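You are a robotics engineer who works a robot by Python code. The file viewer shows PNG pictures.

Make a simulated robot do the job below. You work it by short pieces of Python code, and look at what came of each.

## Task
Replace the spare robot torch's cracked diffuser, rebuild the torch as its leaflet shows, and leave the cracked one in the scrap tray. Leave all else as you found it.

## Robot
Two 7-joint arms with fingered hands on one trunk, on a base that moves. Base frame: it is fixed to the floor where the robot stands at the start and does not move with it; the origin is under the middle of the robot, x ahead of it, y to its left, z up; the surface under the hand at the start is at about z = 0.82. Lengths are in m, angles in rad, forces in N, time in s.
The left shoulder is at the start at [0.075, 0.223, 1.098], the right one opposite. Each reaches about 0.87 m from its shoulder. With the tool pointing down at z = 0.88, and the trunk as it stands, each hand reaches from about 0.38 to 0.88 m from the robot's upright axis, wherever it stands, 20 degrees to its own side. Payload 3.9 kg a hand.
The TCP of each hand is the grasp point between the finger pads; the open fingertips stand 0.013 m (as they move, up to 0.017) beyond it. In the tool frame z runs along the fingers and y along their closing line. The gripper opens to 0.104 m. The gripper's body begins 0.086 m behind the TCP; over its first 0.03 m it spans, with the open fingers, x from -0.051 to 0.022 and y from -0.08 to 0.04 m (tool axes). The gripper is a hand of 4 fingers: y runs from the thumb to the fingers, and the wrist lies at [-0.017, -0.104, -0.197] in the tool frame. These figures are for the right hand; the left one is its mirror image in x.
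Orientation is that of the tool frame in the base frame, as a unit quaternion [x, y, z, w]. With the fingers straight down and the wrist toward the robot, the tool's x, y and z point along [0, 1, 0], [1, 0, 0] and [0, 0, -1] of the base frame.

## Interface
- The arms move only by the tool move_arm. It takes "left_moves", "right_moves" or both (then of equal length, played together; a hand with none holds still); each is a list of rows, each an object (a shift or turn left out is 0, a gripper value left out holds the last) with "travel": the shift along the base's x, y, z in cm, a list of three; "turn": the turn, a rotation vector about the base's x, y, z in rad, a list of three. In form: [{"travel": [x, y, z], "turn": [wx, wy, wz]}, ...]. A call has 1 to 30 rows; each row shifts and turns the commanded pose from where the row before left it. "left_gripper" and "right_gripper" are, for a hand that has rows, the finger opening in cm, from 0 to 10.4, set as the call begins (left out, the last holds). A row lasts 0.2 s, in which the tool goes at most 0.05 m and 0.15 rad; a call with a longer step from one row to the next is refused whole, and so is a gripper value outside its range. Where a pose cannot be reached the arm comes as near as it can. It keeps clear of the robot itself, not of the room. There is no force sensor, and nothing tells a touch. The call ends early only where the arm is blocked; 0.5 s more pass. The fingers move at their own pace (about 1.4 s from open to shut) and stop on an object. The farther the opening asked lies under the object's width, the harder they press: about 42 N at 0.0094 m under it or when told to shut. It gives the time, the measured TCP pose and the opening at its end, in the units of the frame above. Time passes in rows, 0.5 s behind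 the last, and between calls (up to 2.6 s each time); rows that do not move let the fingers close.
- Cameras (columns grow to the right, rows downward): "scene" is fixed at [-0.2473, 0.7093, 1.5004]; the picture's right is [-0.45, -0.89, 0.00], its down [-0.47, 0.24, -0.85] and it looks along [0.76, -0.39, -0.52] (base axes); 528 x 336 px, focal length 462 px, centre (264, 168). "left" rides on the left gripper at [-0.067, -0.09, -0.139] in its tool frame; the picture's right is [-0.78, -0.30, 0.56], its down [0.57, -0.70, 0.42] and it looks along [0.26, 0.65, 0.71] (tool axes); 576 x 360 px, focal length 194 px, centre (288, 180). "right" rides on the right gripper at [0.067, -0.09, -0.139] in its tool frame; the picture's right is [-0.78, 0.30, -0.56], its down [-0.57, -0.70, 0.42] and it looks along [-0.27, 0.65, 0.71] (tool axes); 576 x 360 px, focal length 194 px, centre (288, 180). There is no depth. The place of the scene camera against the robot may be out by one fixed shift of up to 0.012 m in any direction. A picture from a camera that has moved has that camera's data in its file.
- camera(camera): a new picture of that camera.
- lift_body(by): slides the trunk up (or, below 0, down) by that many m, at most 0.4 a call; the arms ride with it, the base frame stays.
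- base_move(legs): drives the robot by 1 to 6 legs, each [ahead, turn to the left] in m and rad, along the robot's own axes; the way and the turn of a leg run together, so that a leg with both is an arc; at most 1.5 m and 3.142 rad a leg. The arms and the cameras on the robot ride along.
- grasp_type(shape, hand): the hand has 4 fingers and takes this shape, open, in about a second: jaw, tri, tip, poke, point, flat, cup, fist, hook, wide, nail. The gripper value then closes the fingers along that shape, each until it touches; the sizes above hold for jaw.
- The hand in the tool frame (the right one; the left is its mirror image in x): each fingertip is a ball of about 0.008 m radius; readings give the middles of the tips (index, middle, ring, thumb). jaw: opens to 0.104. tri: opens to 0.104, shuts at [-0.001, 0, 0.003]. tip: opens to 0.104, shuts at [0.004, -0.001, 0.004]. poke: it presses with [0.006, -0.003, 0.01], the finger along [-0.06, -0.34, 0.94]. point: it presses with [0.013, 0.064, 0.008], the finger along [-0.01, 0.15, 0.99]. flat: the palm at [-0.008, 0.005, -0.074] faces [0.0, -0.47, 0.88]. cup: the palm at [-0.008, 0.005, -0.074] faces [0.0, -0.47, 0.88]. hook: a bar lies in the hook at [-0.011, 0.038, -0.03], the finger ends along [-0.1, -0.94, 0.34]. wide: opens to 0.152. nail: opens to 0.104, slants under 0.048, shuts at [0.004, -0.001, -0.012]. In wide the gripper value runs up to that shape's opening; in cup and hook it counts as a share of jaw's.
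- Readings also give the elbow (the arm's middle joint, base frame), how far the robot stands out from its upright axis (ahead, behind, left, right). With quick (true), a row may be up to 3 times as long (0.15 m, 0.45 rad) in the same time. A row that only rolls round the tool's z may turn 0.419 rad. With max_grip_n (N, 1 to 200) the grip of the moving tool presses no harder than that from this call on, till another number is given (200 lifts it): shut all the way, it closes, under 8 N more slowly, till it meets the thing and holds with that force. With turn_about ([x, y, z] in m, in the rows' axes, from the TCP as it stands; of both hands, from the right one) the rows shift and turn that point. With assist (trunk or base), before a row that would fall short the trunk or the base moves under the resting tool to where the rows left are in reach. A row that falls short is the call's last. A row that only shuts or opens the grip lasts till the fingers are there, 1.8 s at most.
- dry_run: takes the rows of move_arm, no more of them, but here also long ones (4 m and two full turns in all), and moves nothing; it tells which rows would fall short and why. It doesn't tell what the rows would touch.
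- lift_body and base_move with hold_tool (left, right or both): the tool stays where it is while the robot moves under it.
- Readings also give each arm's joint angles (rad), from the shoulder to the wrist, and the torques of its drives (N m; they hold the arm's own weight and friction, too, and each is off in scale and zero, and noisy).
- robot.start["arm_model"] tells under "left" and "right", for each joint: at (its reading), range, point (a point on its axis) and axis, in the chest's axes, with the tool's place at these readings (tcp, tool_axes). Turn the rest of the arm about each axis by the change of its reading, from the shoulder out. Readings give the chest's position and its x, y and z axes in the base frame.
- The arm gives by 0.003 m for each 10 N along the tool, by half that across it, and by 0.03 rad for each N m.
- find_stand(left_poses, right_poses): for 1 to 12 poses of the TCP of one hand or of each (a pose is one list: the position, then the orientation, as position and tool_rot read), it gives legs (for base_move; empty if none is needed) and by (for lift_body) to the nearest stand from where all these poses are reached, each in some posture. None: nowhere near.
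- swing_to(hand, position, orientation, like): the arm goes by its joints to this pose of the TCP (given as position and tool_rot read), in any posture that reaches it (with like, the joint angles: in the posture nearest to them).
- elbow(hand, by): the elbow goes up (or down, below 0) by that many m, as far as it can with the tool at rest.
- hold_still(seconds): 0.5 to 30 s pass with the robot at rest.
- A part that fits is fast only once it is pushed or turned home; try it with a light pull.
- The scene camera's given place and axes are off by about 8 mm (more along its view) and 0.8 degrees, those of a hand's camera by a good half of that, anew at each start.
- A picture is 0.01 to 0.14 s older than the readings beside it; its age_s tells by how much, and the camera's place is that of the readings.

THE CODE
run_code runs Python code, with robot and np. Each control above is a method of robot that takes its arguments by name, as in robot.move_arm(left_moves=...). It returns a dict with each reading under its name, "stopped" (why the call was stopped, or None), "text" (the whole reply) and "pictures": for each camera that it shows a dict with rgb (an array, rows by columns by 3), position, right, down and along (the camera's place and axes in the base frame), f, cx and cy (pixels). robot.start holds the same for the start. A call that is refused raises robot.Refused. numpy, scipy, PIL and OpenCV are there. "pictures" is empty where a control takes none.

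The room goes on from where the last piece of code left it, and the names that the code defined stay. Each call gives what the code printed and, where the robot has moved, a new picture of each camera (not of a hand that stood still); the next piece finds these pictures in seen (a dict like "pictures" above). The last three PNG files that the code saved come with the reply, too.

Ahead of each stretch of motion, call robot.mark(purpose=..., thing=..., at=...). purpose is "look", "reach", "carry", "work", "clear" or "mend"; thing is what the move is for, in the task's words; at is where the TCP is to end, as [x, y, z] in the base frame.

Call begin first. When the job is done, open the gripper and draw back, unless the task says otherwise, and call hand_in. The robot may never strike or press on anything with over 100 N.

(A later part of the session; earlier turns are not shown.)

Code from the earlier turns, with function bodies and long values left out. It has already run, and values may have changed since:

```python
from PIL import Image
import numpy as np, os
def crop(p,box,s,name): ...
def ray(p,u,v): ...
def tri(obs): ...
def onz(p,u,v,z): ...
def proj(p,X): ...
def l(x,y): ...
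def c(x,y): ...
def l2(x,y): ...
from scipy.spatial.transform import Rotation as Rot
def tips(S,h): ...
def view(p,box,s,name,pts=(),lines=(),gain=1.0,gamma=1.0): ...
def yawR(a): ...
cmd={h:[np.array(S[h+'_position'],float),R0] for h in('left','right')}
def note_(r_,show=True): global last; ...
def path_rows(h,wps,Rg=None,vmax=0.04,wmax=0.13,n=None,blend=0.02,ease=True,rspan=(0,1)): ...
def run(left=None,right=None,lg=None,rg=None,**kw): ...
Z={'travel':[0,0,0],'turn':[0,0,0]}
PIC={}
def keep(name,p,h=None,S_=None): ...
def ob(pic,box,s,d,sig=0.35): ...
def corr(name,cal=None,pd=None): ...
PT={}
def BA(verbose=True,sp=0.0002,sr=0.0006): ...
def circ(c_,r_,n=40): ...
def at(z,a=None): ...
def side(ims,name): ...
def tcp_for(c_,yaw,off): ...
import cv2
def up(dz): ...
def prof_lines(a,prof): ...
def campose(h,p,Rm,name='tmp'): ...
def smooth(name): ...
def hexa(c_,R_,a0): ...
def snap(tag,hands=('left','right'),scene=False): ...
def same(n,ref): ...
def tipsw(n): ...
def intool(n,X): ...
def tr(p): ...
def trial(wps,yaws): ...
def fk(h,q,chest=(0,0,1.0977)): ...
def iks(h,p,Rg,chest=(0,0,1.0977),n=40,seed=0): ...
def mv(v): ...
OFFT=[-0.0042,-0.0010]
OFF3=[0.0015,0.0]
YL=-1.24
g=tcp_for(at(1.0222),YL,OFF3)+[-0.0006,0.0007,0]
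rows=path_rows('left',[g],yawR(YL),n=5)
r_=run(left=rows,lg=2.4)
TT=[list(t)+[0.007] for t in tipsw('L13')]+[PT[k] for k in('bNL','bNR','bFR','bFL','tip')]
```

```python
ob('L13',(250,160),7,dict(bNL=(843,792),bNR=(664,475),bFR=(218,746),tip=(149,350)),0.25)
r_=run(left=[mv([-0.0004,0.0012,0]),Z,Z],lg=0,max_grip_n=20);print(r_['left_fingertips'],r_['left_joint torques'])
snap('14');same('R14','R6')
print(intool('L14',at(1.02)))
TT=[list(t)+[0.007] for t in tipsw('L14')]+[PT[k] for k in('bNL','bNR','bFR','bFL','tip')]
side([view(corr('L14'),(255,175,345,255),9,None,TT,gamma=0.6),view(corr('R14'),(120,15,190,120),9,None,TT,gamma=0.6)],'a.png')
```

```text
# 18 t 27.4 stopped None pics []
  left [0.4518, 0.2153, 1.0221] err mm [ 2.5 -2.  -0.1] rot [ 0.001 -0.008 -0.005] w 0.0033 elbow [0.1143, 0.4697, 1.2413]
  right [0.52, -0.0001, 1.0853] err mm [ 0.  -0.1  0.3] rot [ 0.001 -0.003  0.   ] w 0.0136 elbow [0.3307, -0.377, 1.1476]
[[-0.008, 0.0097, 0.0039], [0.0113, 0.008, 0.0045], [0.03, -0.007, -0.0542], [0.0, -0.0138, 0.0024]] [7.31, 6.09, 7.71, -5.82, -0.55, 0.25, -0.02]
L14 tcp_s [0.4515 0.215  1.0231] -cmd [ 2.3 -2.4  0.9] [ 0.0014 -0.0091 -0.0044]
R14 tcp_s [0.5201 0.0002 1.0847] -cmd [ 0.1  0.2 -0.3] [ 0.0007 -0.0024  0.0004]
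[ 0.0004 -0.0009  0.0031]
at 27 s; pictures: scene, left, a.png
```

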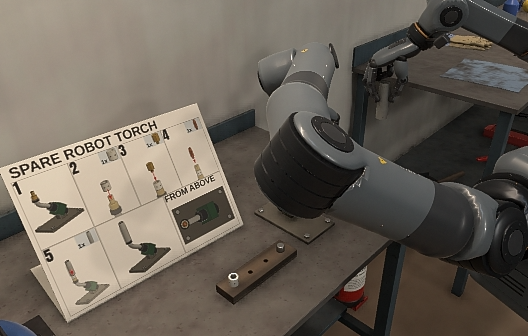

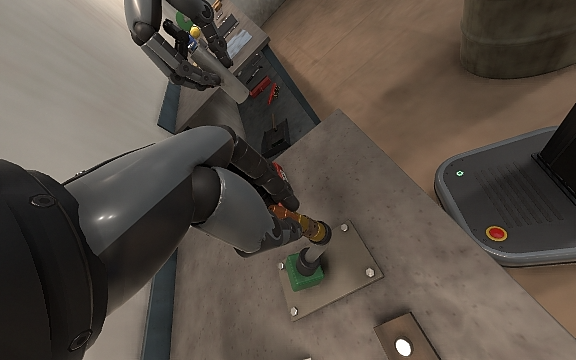

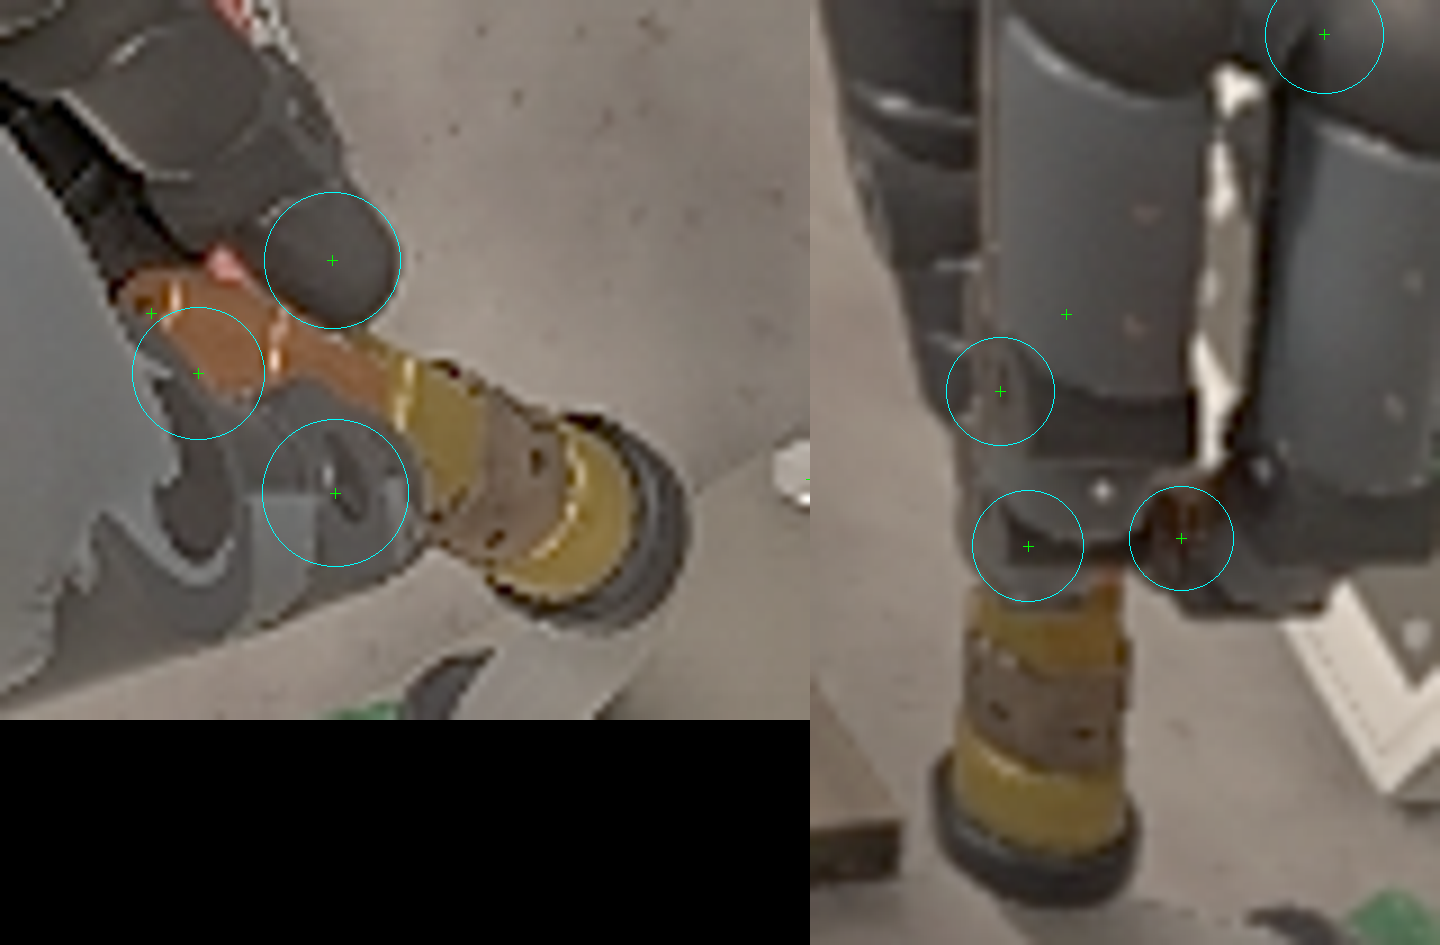

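```python
G_TIP=(cmd['left'][0].copy(),cmd['left'][1])
robot.mark(purpose='work',thing='contact tip: pull it out',at=list(G_TIP[0]+[0,0,0.02]))
r_=run(left=[up(0.0015),up(0.0015),up(0.002)]);print(r_['left_fingertips'],r_['left_joint torques'])
snap('15');same('R15','R6')
side([view(corr(n),(260,180,345,255),9,None,gamma=0.6) for n in('L14','L15')],'a.png')
side([view(corr(n),(120,45,180,120),11,None,gamma=0.6) for n in('R14','R15')],'b.png')
```

```text
# 19 t 28.5 stopped None pics []
  left [0.4497, 0.216, 1.0242] err mm [ 0.4 -1.3 -3. ] rot [ 0.     0.    -0.003] w 0.0014 elbow [0.1143, 0.4697, 1.2413]
  right [0.5212, 0.0009, 1.0843] err mm [ 1.2  0.9 -0.7] rot [ 0.001 -0.003  0.   ] w 0.0136 elbow [0.3307, -0.377, 1.1476]
[[-0.0071, 0.0079, 0.0046], [0.0107, 0.0056, 0.003], [0.0296, -0.0063, -0.0627], [-0.0008, -0.0116, 0.0016]] [11.47, 4.89, 12.2, -7.71, -0.27, 1.46, 0.11]
L15 tcp_s [0.4504 0.2162 1.0243] -cmd [ 1.2 -1.1 -2.9] [ 0.0011 -0.0018 -0.0032]
R15 tcp_s [0.5211 0.0011 1.0837] -cmd [ 1.1  1.1 -1.3] [ 0.0001 -0.0028  0.0006]
at 28 s; pictures: scene, a.png, b.png
```

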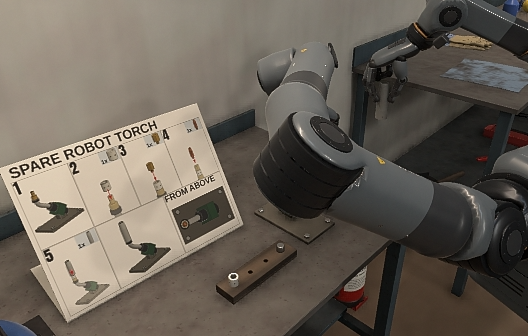

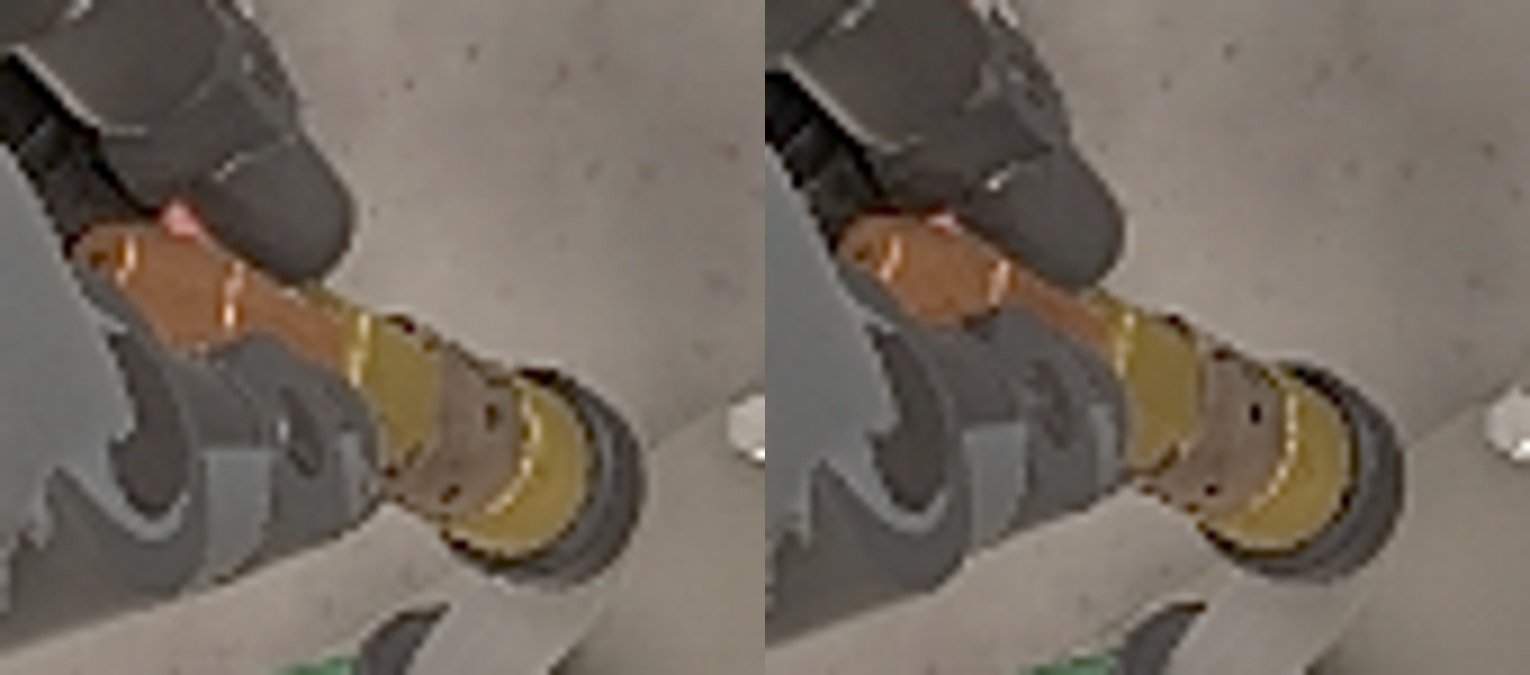

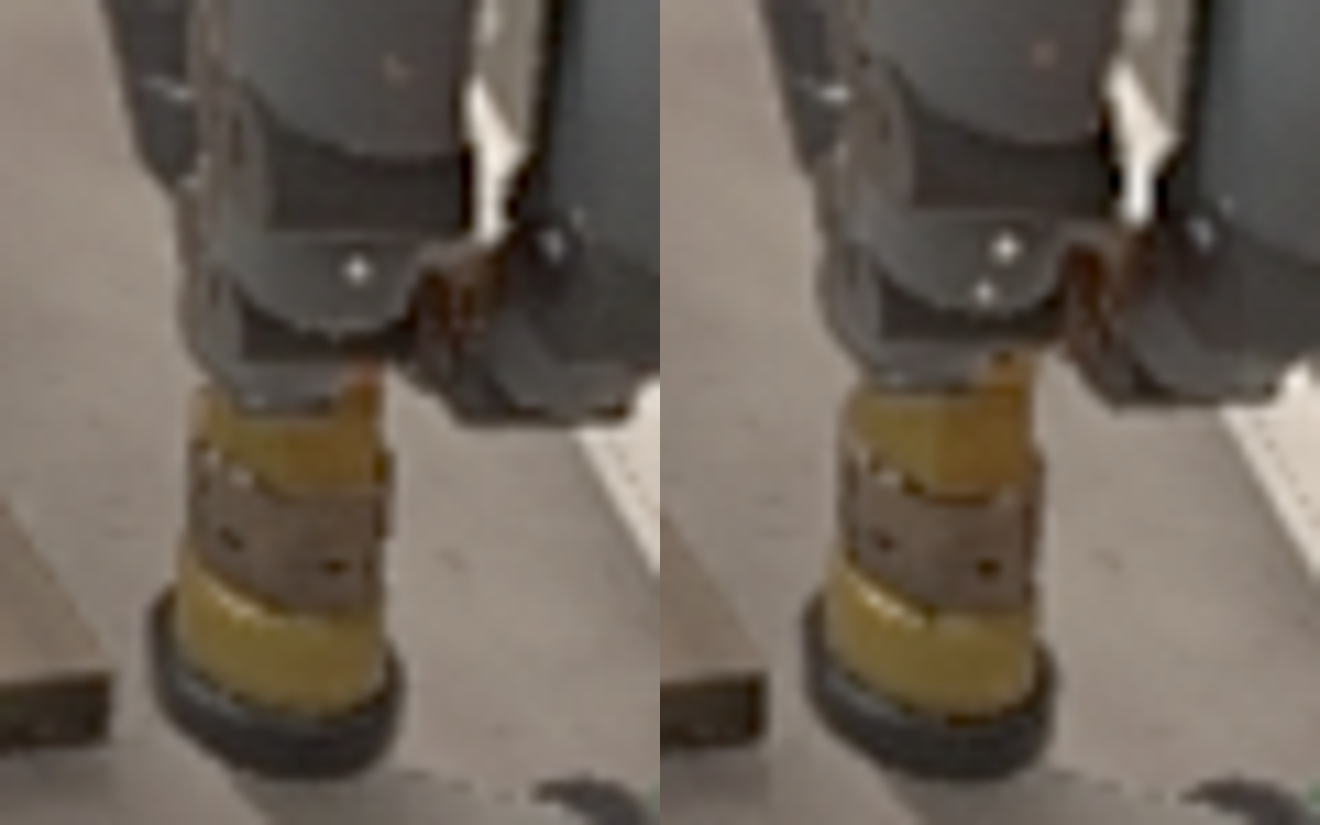

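```python
def twist(h,ang,dz=0.0,step=0.13,centre=None,ease=True):
    # rows that turn the tool about the vertical axis through centre (commanded frame)
    p0=cmd[h][0].copy();c_=p0.copy() if centre is None else np.r_[centre[:2],p0[2]]
    n=int(np.ceil(abs(ang)/step));w=np.ones(n)
    if ease and n>2: w=np.r_[0.5,w]
    u=np.r_[0,np.cumsum(w)]/w.sum()
    X=[c_+Rot.from_rotvec([0,0,ang*t]).apply(p0-c_)+[0,0,dz*t] for t in u]
    return [{'travel':list(map(float,(X[i+1]-X[i])*100)),'turn':[0,0,float(ang*(u[i+1]-u[i]))]} for i in range(len(w))]
robot.mark(purpose='work',thing='contact tip: unscrew it',at=list(cmd['left'][0]))
cen=cmd['left'][0]+cmd['left'][1].apply([0.001,-0.001,0])
r_=run(left=twist('left',0.5,dz=-0.002,step=0.11,centre=cen));print(r_['left_fingertips'],r_['left_joint torques'],r_['left_joint angles'])
snap('16');same('R16','R6')
side([view(corr(n),(260,180,345,255),9,None,gamma=0.6) for n in('L15','L16')],'a.png')
side([view(corr(n),(120,25,180,120),11,None,gamma=0.6) for n in('R15','R16')],'b.png')
```

```text
# 20 t 30.1 stopped None pics []
  left [0.451, 0.2157, 1.0222] err mm [ 1.1 -1.5 -3. ] rot [-0.003 -0.003 -0.004] w 0.0004 elbow [0.0922, 0.4952, 1.1852]
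  right [0.5211, 0.0005, 1.0834] err mm [ 1.1  0.5 -1.6] rot [ 0.001 -0.003 -0.001] w 0.0131 elbow [0.3309, -0.3778, 1.1505]
[[-0.0071, 0.0071, 0.005], [0.0112, 0.0073, 0.0037], [0.0296, -0.0049, -0.0642], [0.0016, -0.0098, 0.0016]] [8.15, 6.23, 10.77, -6.7, -1.6, 0.95, 0.09] [-0.232, 1.871, 0.611, 2.354, 1.965, -0.967, 0.131]
L16 tcp_s [0.4509 0.2155 1.0239] -cmd [ 0.9 -1.7 -1.3] [-0.0005 -0.0052 -0.0039]
R16 tcp_s [0.5211 0.0003 1.0837] -cmd [ 1.1  0.3 -1.3] [ 0.0008 -0.0019 -0.001 ]
at 30 s; pictures: scene, left, a.png, b.png
```

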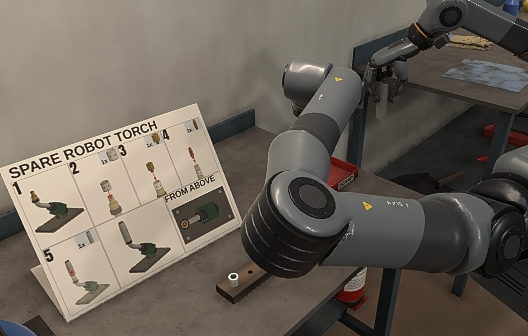

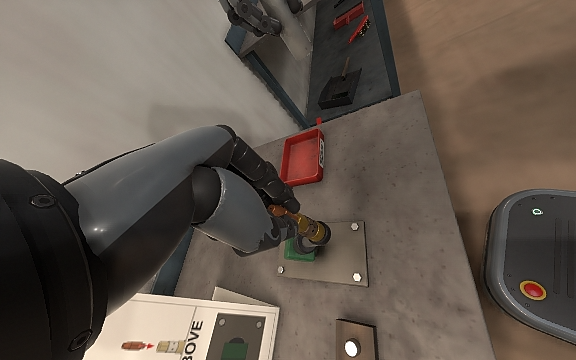

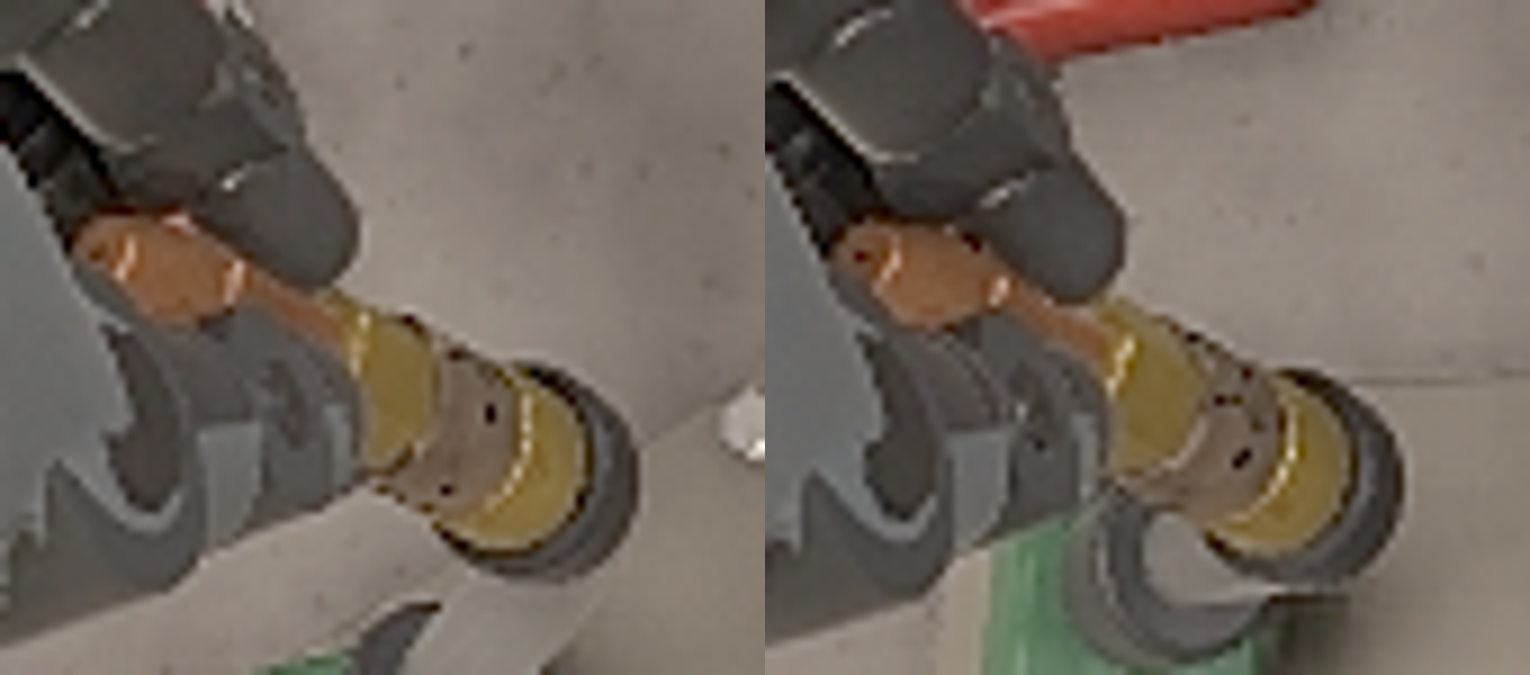

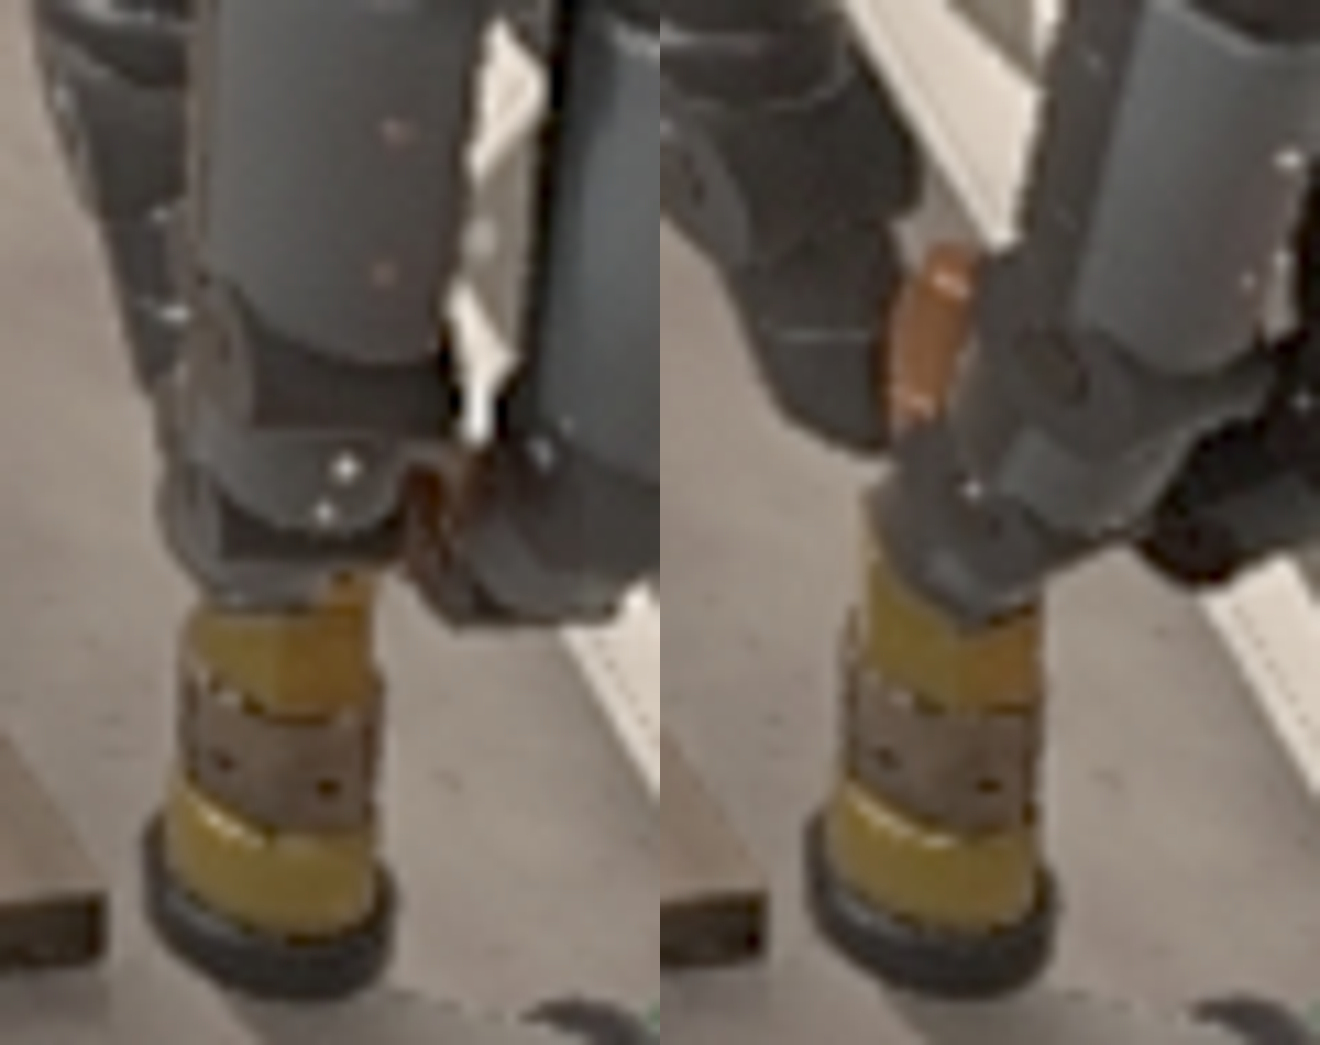

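```python
rows=twist('left',0.85,dz=0.0005,step=0.145,centre=cen,ease=False)
print(robot.dry_run(left_moves=rows)['text'].split('\n')[0])
r_=run(left=rows);print(r_['left_fingertips'],r_['left_joint torques'],r_['left_joint angles'])
snap('17');same('R17','R6')
side([view(corr(n),(260,180,345,255),9,None,gamma=0.6) for n in('L16','L17')],'a.png')
side([view(corr(n),(120,35,180,110),13,None,gamma=0.6) for n in('R8','R17')],'b.png')
```

```text
every row is in reach
# 21 t 31.7 stopped None pics []
  left [0.4521, 0.2146, 1.0231] err mm [ 1.1 -3.1 -2.6] rot [ 0.001 -0.001 -0.005] w 0.0003 elbow [0.1066, 0.4815, 1.2201]
  right [0.5211, 0.0003, 1.0832] err mm [ 1.1  0.3 -1.8] rot [ 0.002 -0.001  0.   ] w 0.0131 elbow [0.3309, -0.3778, 1.1505]
[[-0.0072, 0.0087, 0.005], [0.011, 0.0053, 0.0027], [0.0291, -0.0044, -0.0655], [-0.002, -0.011, 0.0028]] [9.1, 2.63, 10.05, -8.04, -2.63, -0.74, -0.01] [-0.503, 1.998, 0.866, 2.515, 1.445, -1.203, 1.318]
L17 tcp_s [0.451  0.2153 1.024 ] -cmd [ 0.  -2.4 -1.7] [ 0.001  -0.002  -0.0049]
R17 tcp_s [0.5211 0.0001 1.0834] -cmd [ 1.1  0.1 -1.6] [ 0.0013 -0.001   0.    ]
at 32 s; pictures: scene, left, a.png, b.png
```

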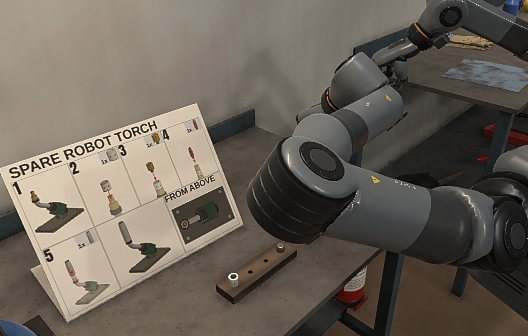

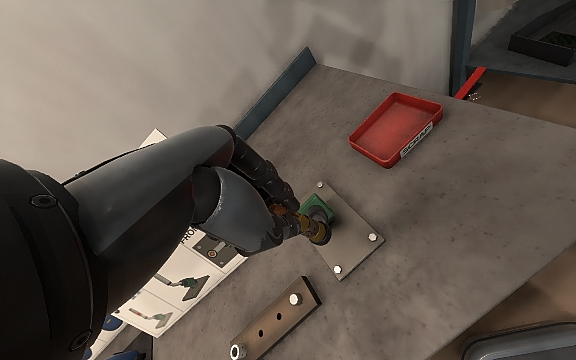

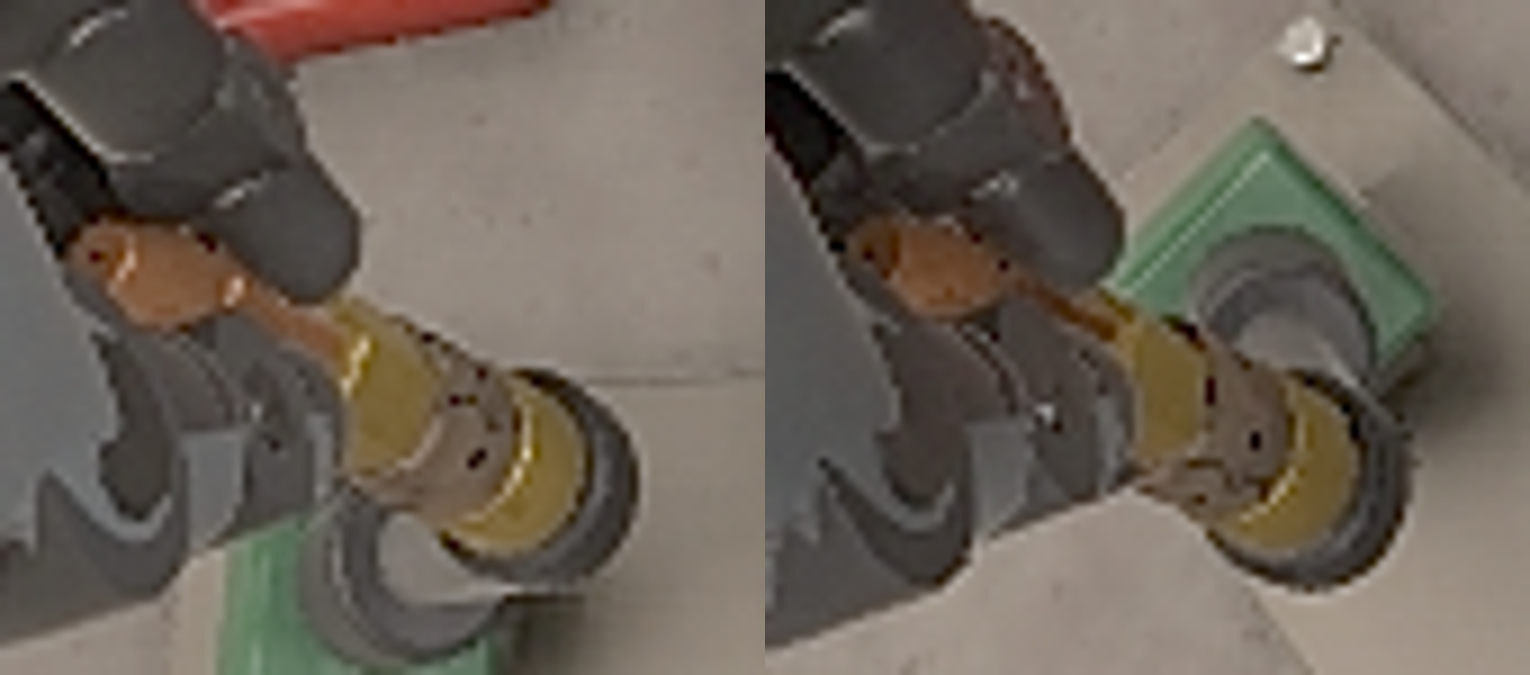

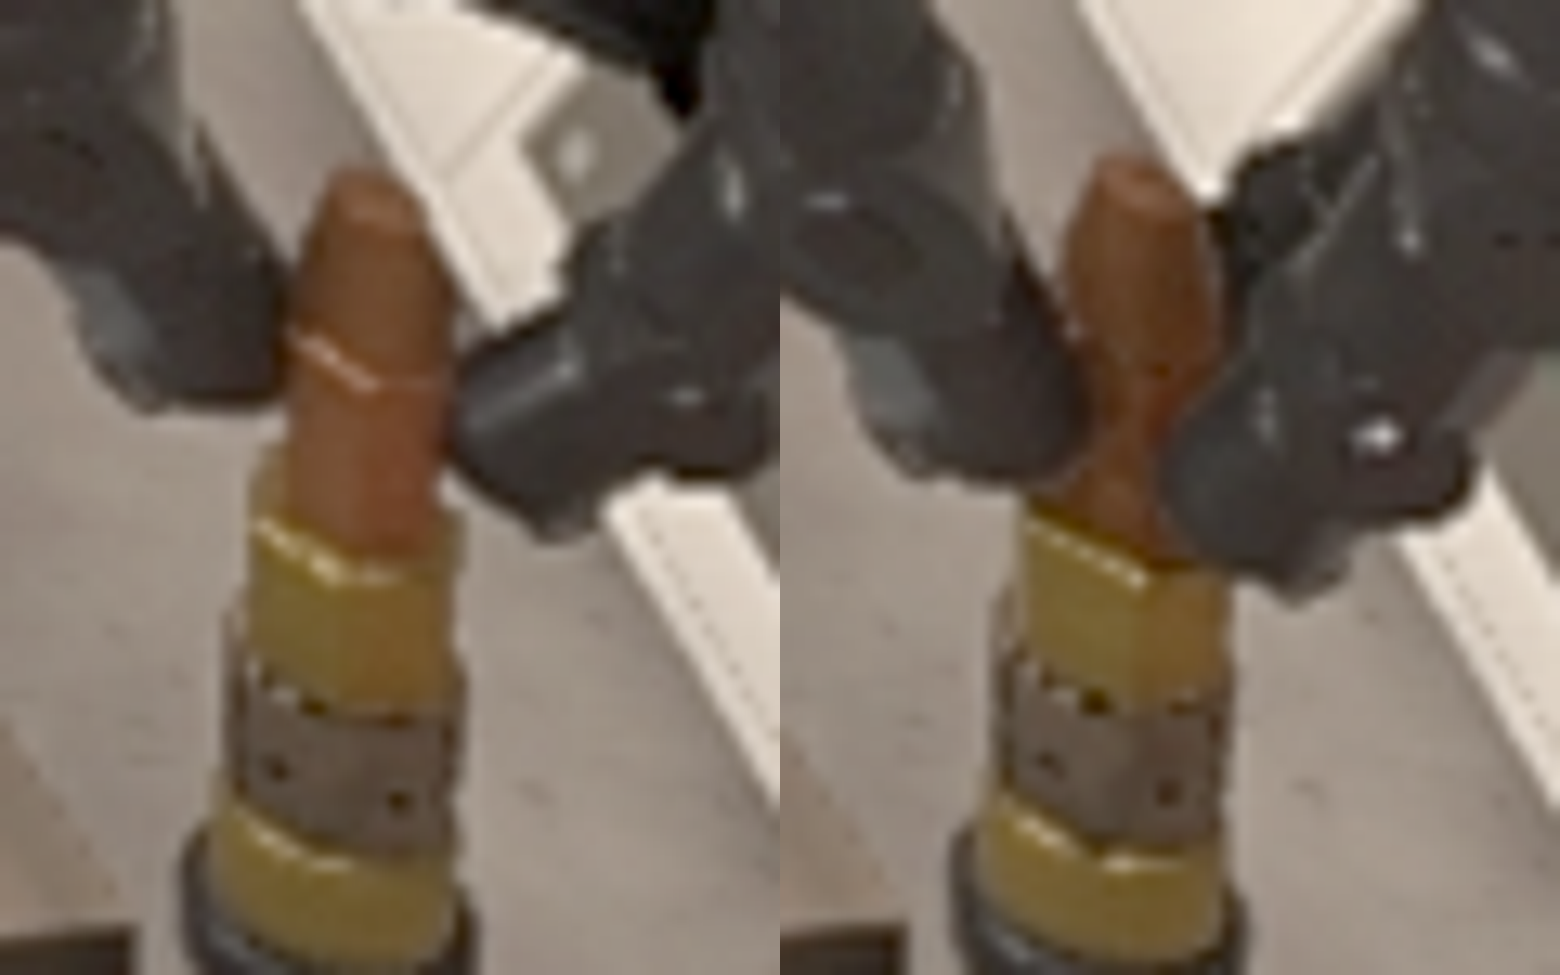

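```python
def reg(a,b,box):
    A=cv2.cvtColor(PIC[a]['rgb'],cv2.COLOR_RGB2GRAY).astype(np.float32);B=cv2.cvtColor(PIC[b]['rgb'],cv2.COLOR_RGB2GRAY).astype(np.float32)
    x0,y0,x1,y1=box;W=np.float32([[1,0,x0],[0,1,y0]])
    cc,W=cv2.findTransformECC(A[y0:y1,x0:x1],B,W,cv2.MOTION_TRANSLATION,(3,200,1e-6),None,1)
    return np.array([W[0,2]-x0,W[1,2]-y0]),cc
for n in('R8','R9','R14','R15','R16','R17'):
    print(n,'neck',reg('R7',n,(131,95,160,120)))
for n in('R8','R17'): print(n,'tip top',reg('R7',n,(142,45,154,56)))
ims=[]
for n,a in(('L13',0),('L15',0),('L16',0),('L17',0),('L8',0)):
    ln=[hexa(at(1.0105),0.0085,19+a),hexa(at(0.994),0.0085,19+a),hexa(at(1.0305),0.0063,19+a)]
    ims.append((view(corr(n),(268,195,336,250),10,None,gamma=0.6),view(corr(n),(268,195,336,250),10,None,lines=ln,gamma=0.6)))
def grid(rows,name):
    W=max(sum(i.width for i in r) for r in rows);H=sum(max(i.height for i in r) for r in rows);o=Image.new('RGB',(W,H));y=0
    for r in rows:
        x=0
        for i in r:o.paste(i,(x,y));x+=i.width
        y+=max(i.height for i in r)
    o.save(name)
grid(ims[1:3],'a.png');grid(ims[3:5],'b.png')
side([view(corr(n),(130,45,168,100),10,None,gamma=0.55) for n in('R7','R15','R16','R17')],'c.png')
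```

```text
R8 neck (array([0.1401, 0.2473], dtype=float32), 0.9910917126843345)
R9 neck (array([-0.403,  0.039], dtype=float32), 0.988616055577674)
R14 neck (array([-0.1386,  0.1867], dtype=float32), 0.9904071185625788)
R15 neck (array([-0.6839,  0.3127], dtype=float32), 0.9806334406993036)
R16 neck (array([-0.5055,  0.0116], dtype=float32), 0.9845195256100423)
R17 neck (array([-0.628 , -0.2668], dtype=float32), 0.9794462244056729)
R8 tip top (array([0.2215, 0.2846], dtype=float32), 0.9918394087479797)
R17 tip top (array([-0.9045, -1.4751], dtype=float32), 0.955453115230961)
at 32 s; pictures: a.png, b.png, c.png
```

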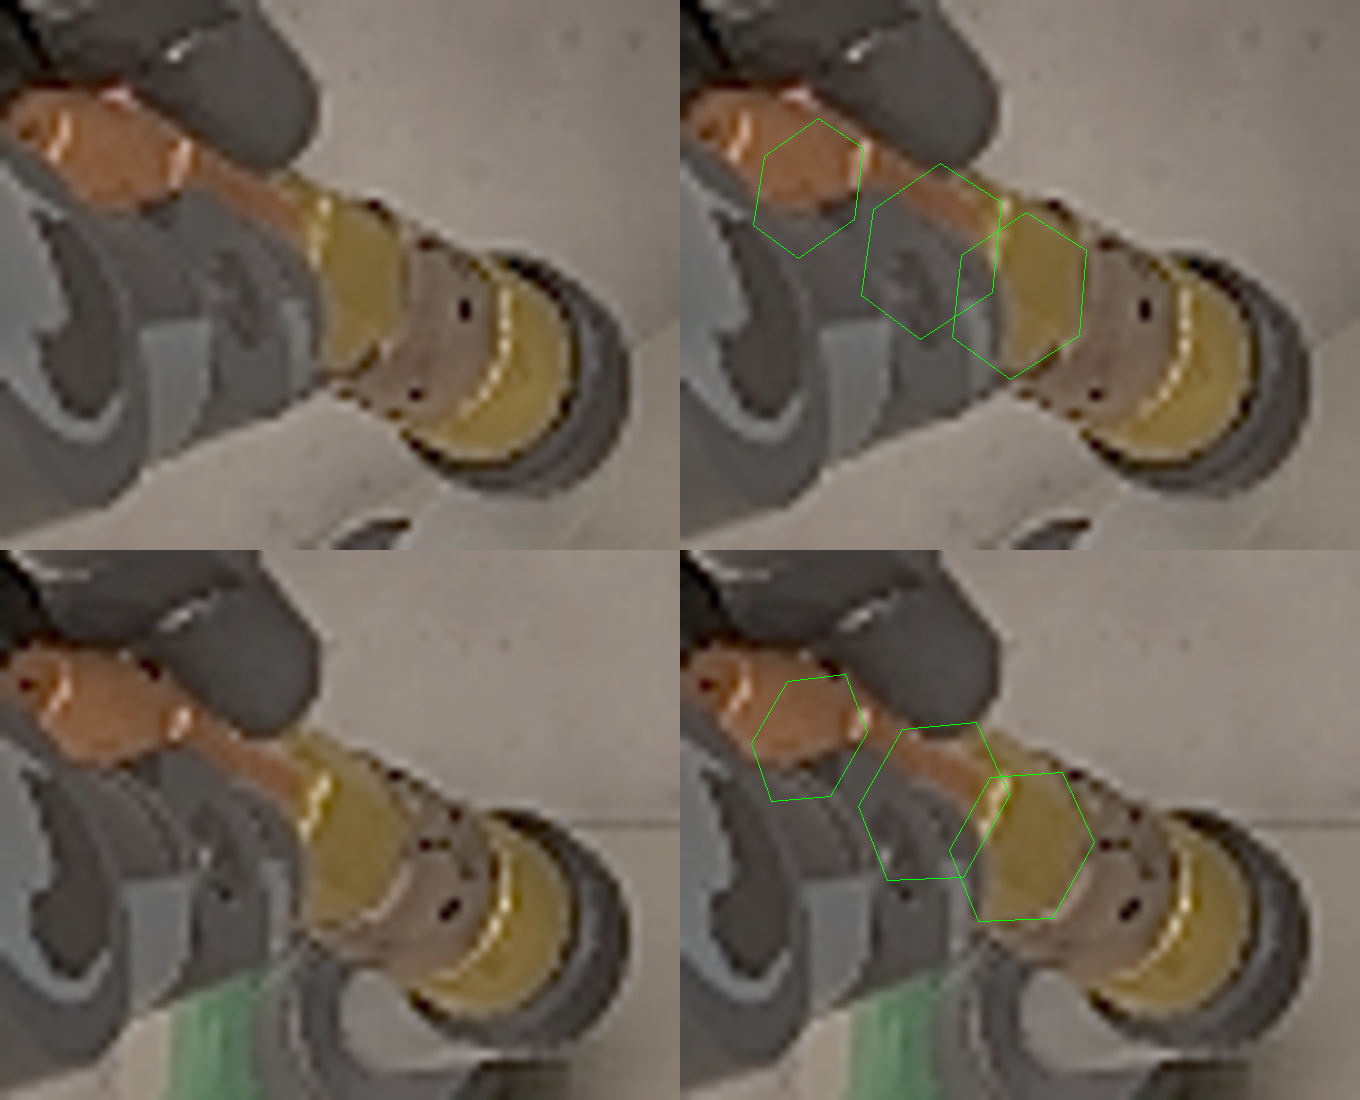

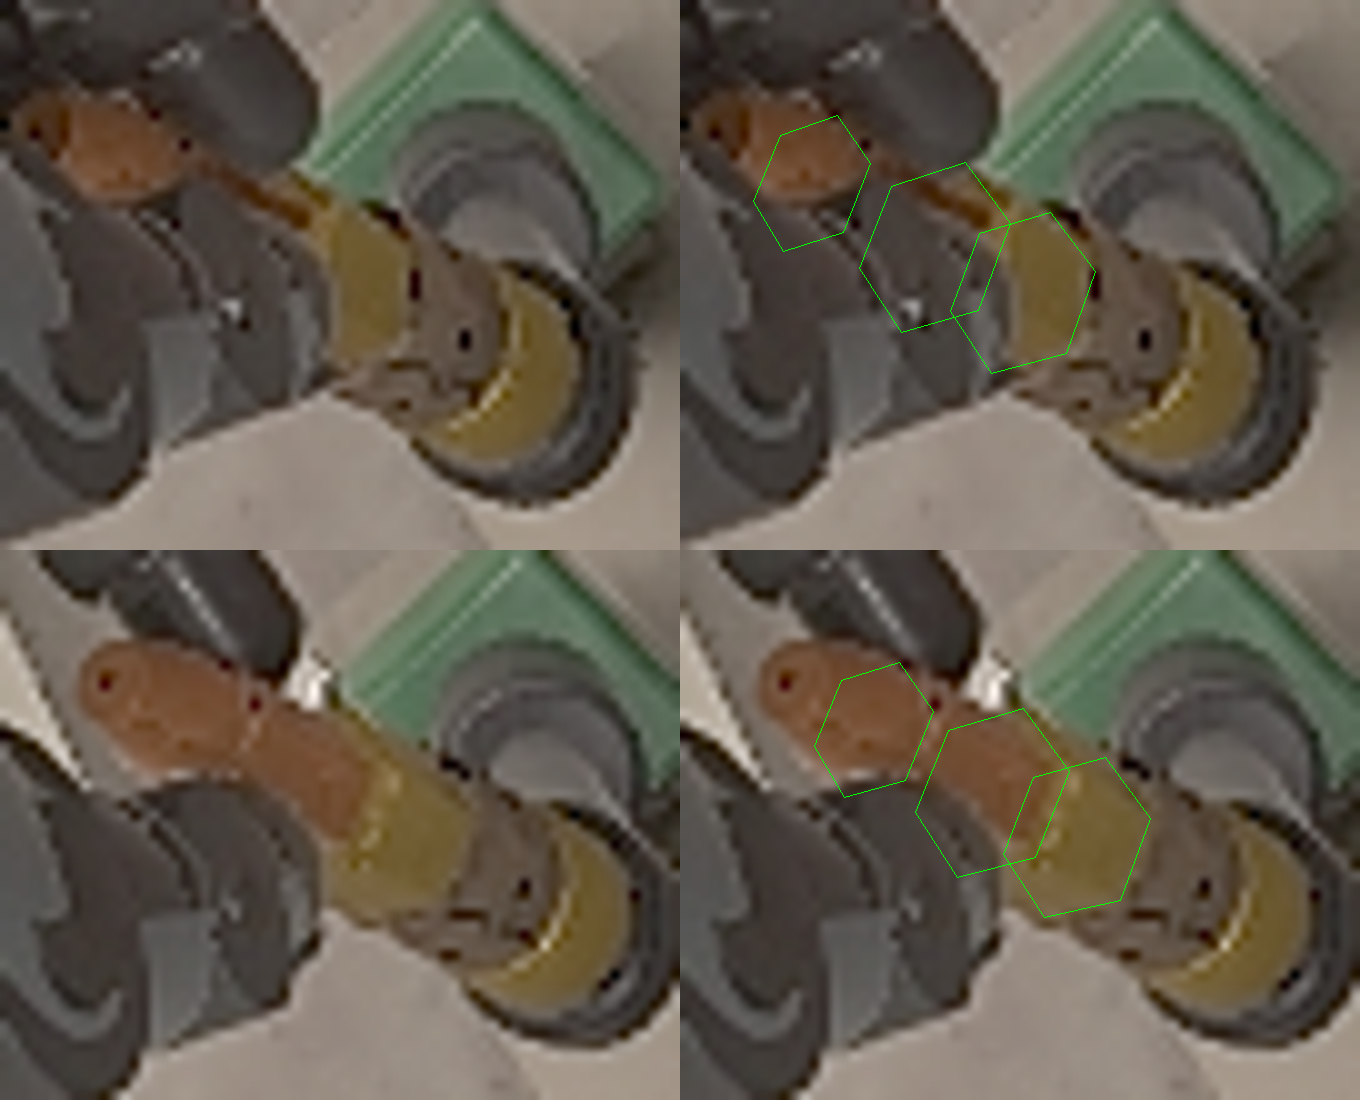

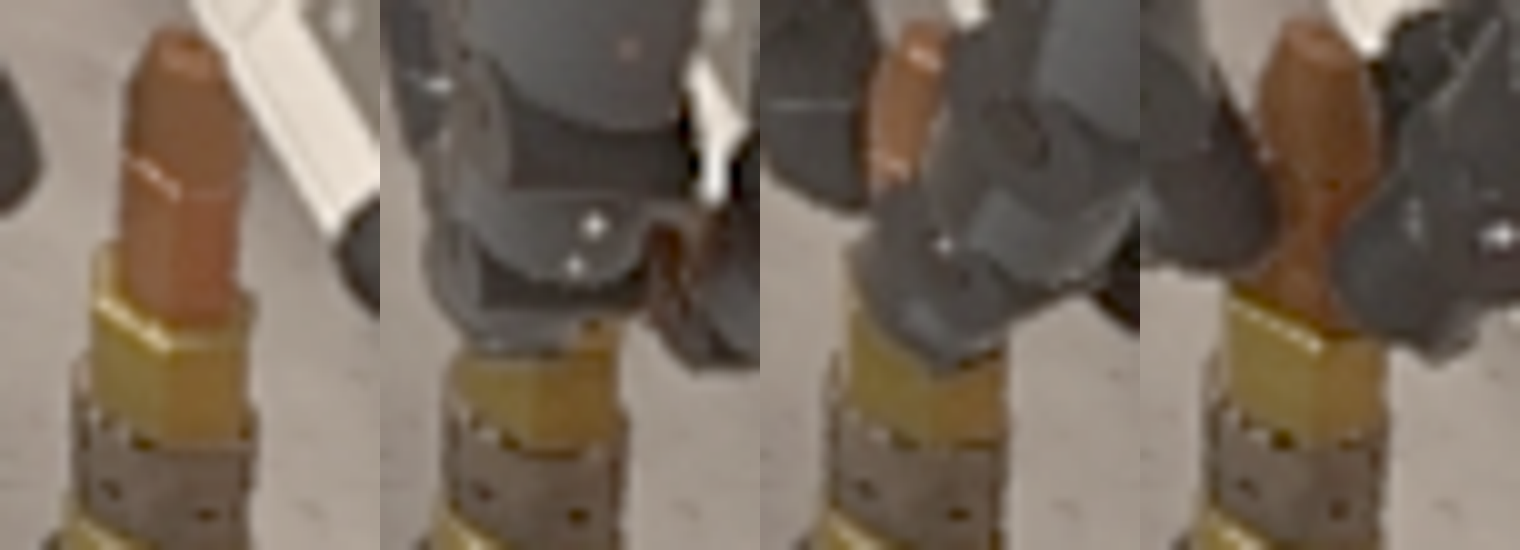

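```python
import re
def yaw_of(h): 
    v=cmd[h][1].apply([0,1,0]);return float(np.arctan2(v[1],v[0]))
def short_rows(txt):
    m=re.search(r'fall short: row ([\d, ]+)\((.*?);',txt)
    return ([int(x) for x in m.group(1).replace(',',' ').split()],m.group(2)) if m else ([],'')
def sweep(shift,sign,y0=-0.5,n=14,step=0.2):
    rows=[{'travel':tr(shift),'turn':[0,0,y0-yaw_of('left')]}]+[{'turn':[0,0,sign*step]}]*n
    t=robot.dry_run(left_moves=rows)['text'];rs,why=short_rows(t)
    return (round(y0+sign*step*((rs[0]-2) if rs else n),2),why[:60])
for sh in([0,0,0],[0,0,-0.02],[0.05,0,0],[0.1,0,0],[0.15,0,0],[0,0,0.1],[0,0,-0.25],[0.1,0,-0.15],[0.1,0,-0.3],[0.1,0.1,-0.2]):
    print(sh,sweep(sh,-1),sweep(sh,1))
```

```text
[0, 0, 0] (-2.7, 'row 13: joint 1, 2 at its end (1 is at the shoulder)') (1.7, 'row 13: joint 2, 6 at its end (1 is at the shoulder)')
[0, 0, -0.02] (-2.7, 'row 13: joint 1, 2 at its end (1 is at the shoulder)') (1.7, 'row 13: joint 1, 2, 6 at its end (1 is at the shoulder)')
[0.05, 0, 0] (-2.1, 'row 10: joint 1, 2 at its end (1 is at the shoulder)') (1.3, 'row 11: joint 1, 2 at its end (1 is at the shoulder)')
[0.1, 0, 0] (-1.7, 'row 8: joint 1, 2 at its end (1 is at the shoulder)') (0.9, 'row 9: joint 1, 2 at its end (1 is at the shoulder)')
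[0.15, 0, 0] (-1.3, 'row 6: joint 1, 2 at its end (1 is at the shoulder)') (0.7, 'row 8: joint 1, 2 at its end (1 is at the shoulder)')
[0, 0, 0.1] (-2.5, 'row 12: joint 2, 6 at its end (1 is at the shoulder)') (1.5, 'row 12: joint 2, 6 at its end (1 is at the shoulder)')
[0, 0, -0.25] (-0.3, 'row 1: joint 1, 4 at its end (1 is at the shoulder)') (-0.7, 'row 1: joint 1, 4 at its end (1 is at the shoulder)')
[0.1, 0, -0.15] (-1.3, 'row 6: joint 1, 2 at its end (1 is at the shoulder)') (0.7, 'row 8: joint 1, 2 at its end (1 is at the shoulder)')
[0.1, 0, -0.3] (-0.3, 'row 1: joint 1, 2 at its end (1 is at the shoulder)') (-0.7, 'row 1: joint 1, 2 at its end (1 is at the shoulder)')
[0.1, 0.1, -0.2] (-0.9, 'row 4: joint 1, 5 at its end (1 is at the shoulder)') (0.9, 'row 9: joint 1, 2 at its end (1 is at the shoulder)')
at 32 s; pictures: scene
```

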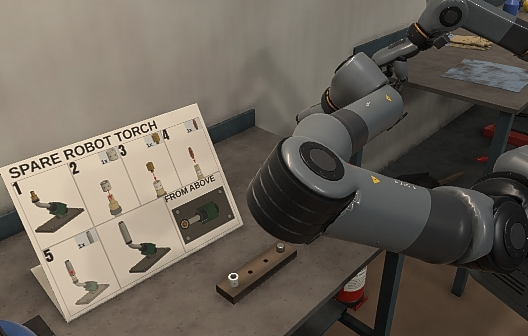

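```python
rows=twist('left',0.744,dz=0.0005,step=0.145,centre=cen,ease=False)
print(robot.dry_run(left_moves=rows)['text'].split('\n')[0])
r_=run(left=rows);print(r_['left_fingertips'],r_['left_joint torques'],r_['left_joint angles'])
snap('18');same('R18','R6')
side([view(corr(n),(260,180,345,255),9,None,gamma=0.6) for n in('L17','L18')],'a.png')
side([view(corr(n),(120,35,180,120),11,None,gamma=0.6) for n in('R17','R18')],'b.png')
```

```text
every row is in reach
# 22 t 33.5 stopped None pics []
  left [0.4527, 0.2149, 1.0255] err mm [ 1.4 -3.8 -0.7] rot [-0.003 -0.003 -0.003] w 0.0 elbow [0.1491, 0.4141, 1.292]
  right [0.5207, 0.0002, 1.0836] err mm [ 0.7  0.2 -1.4] rot [ 0.002 -0.001  0.   ] w 0.0131 elbow [0.3309, -0.3778, 1.1505]
[[-0.0067, 0.0067, 0.0039], [0.0107, 0.0039, 0.0036], [0.0291, -0.0044, -0.0655], [0.0007, -0.0117, 0.0031]] [10.41, 0.99, 7.48, -9.93, -3.26, -1.82, 0.21] [-0.476, 2.372, 0.894, 2.396, 1.669, -1.487, 2.087]
L18 tcp_s [0.4526 0.2151 1.0253] -cmd [ 1.4 -3.6 -0.9] [-0.0038 -0.0014 -0.0019]
R18 tcp_s [ 0.5201 -0.0003  1.0837] -cmd [ 0.1 -0.3 -1.3] [ 0.0013 -0.0016 -0.0001]
at 33 s; pictures: scene, left, a.png, b.png
```

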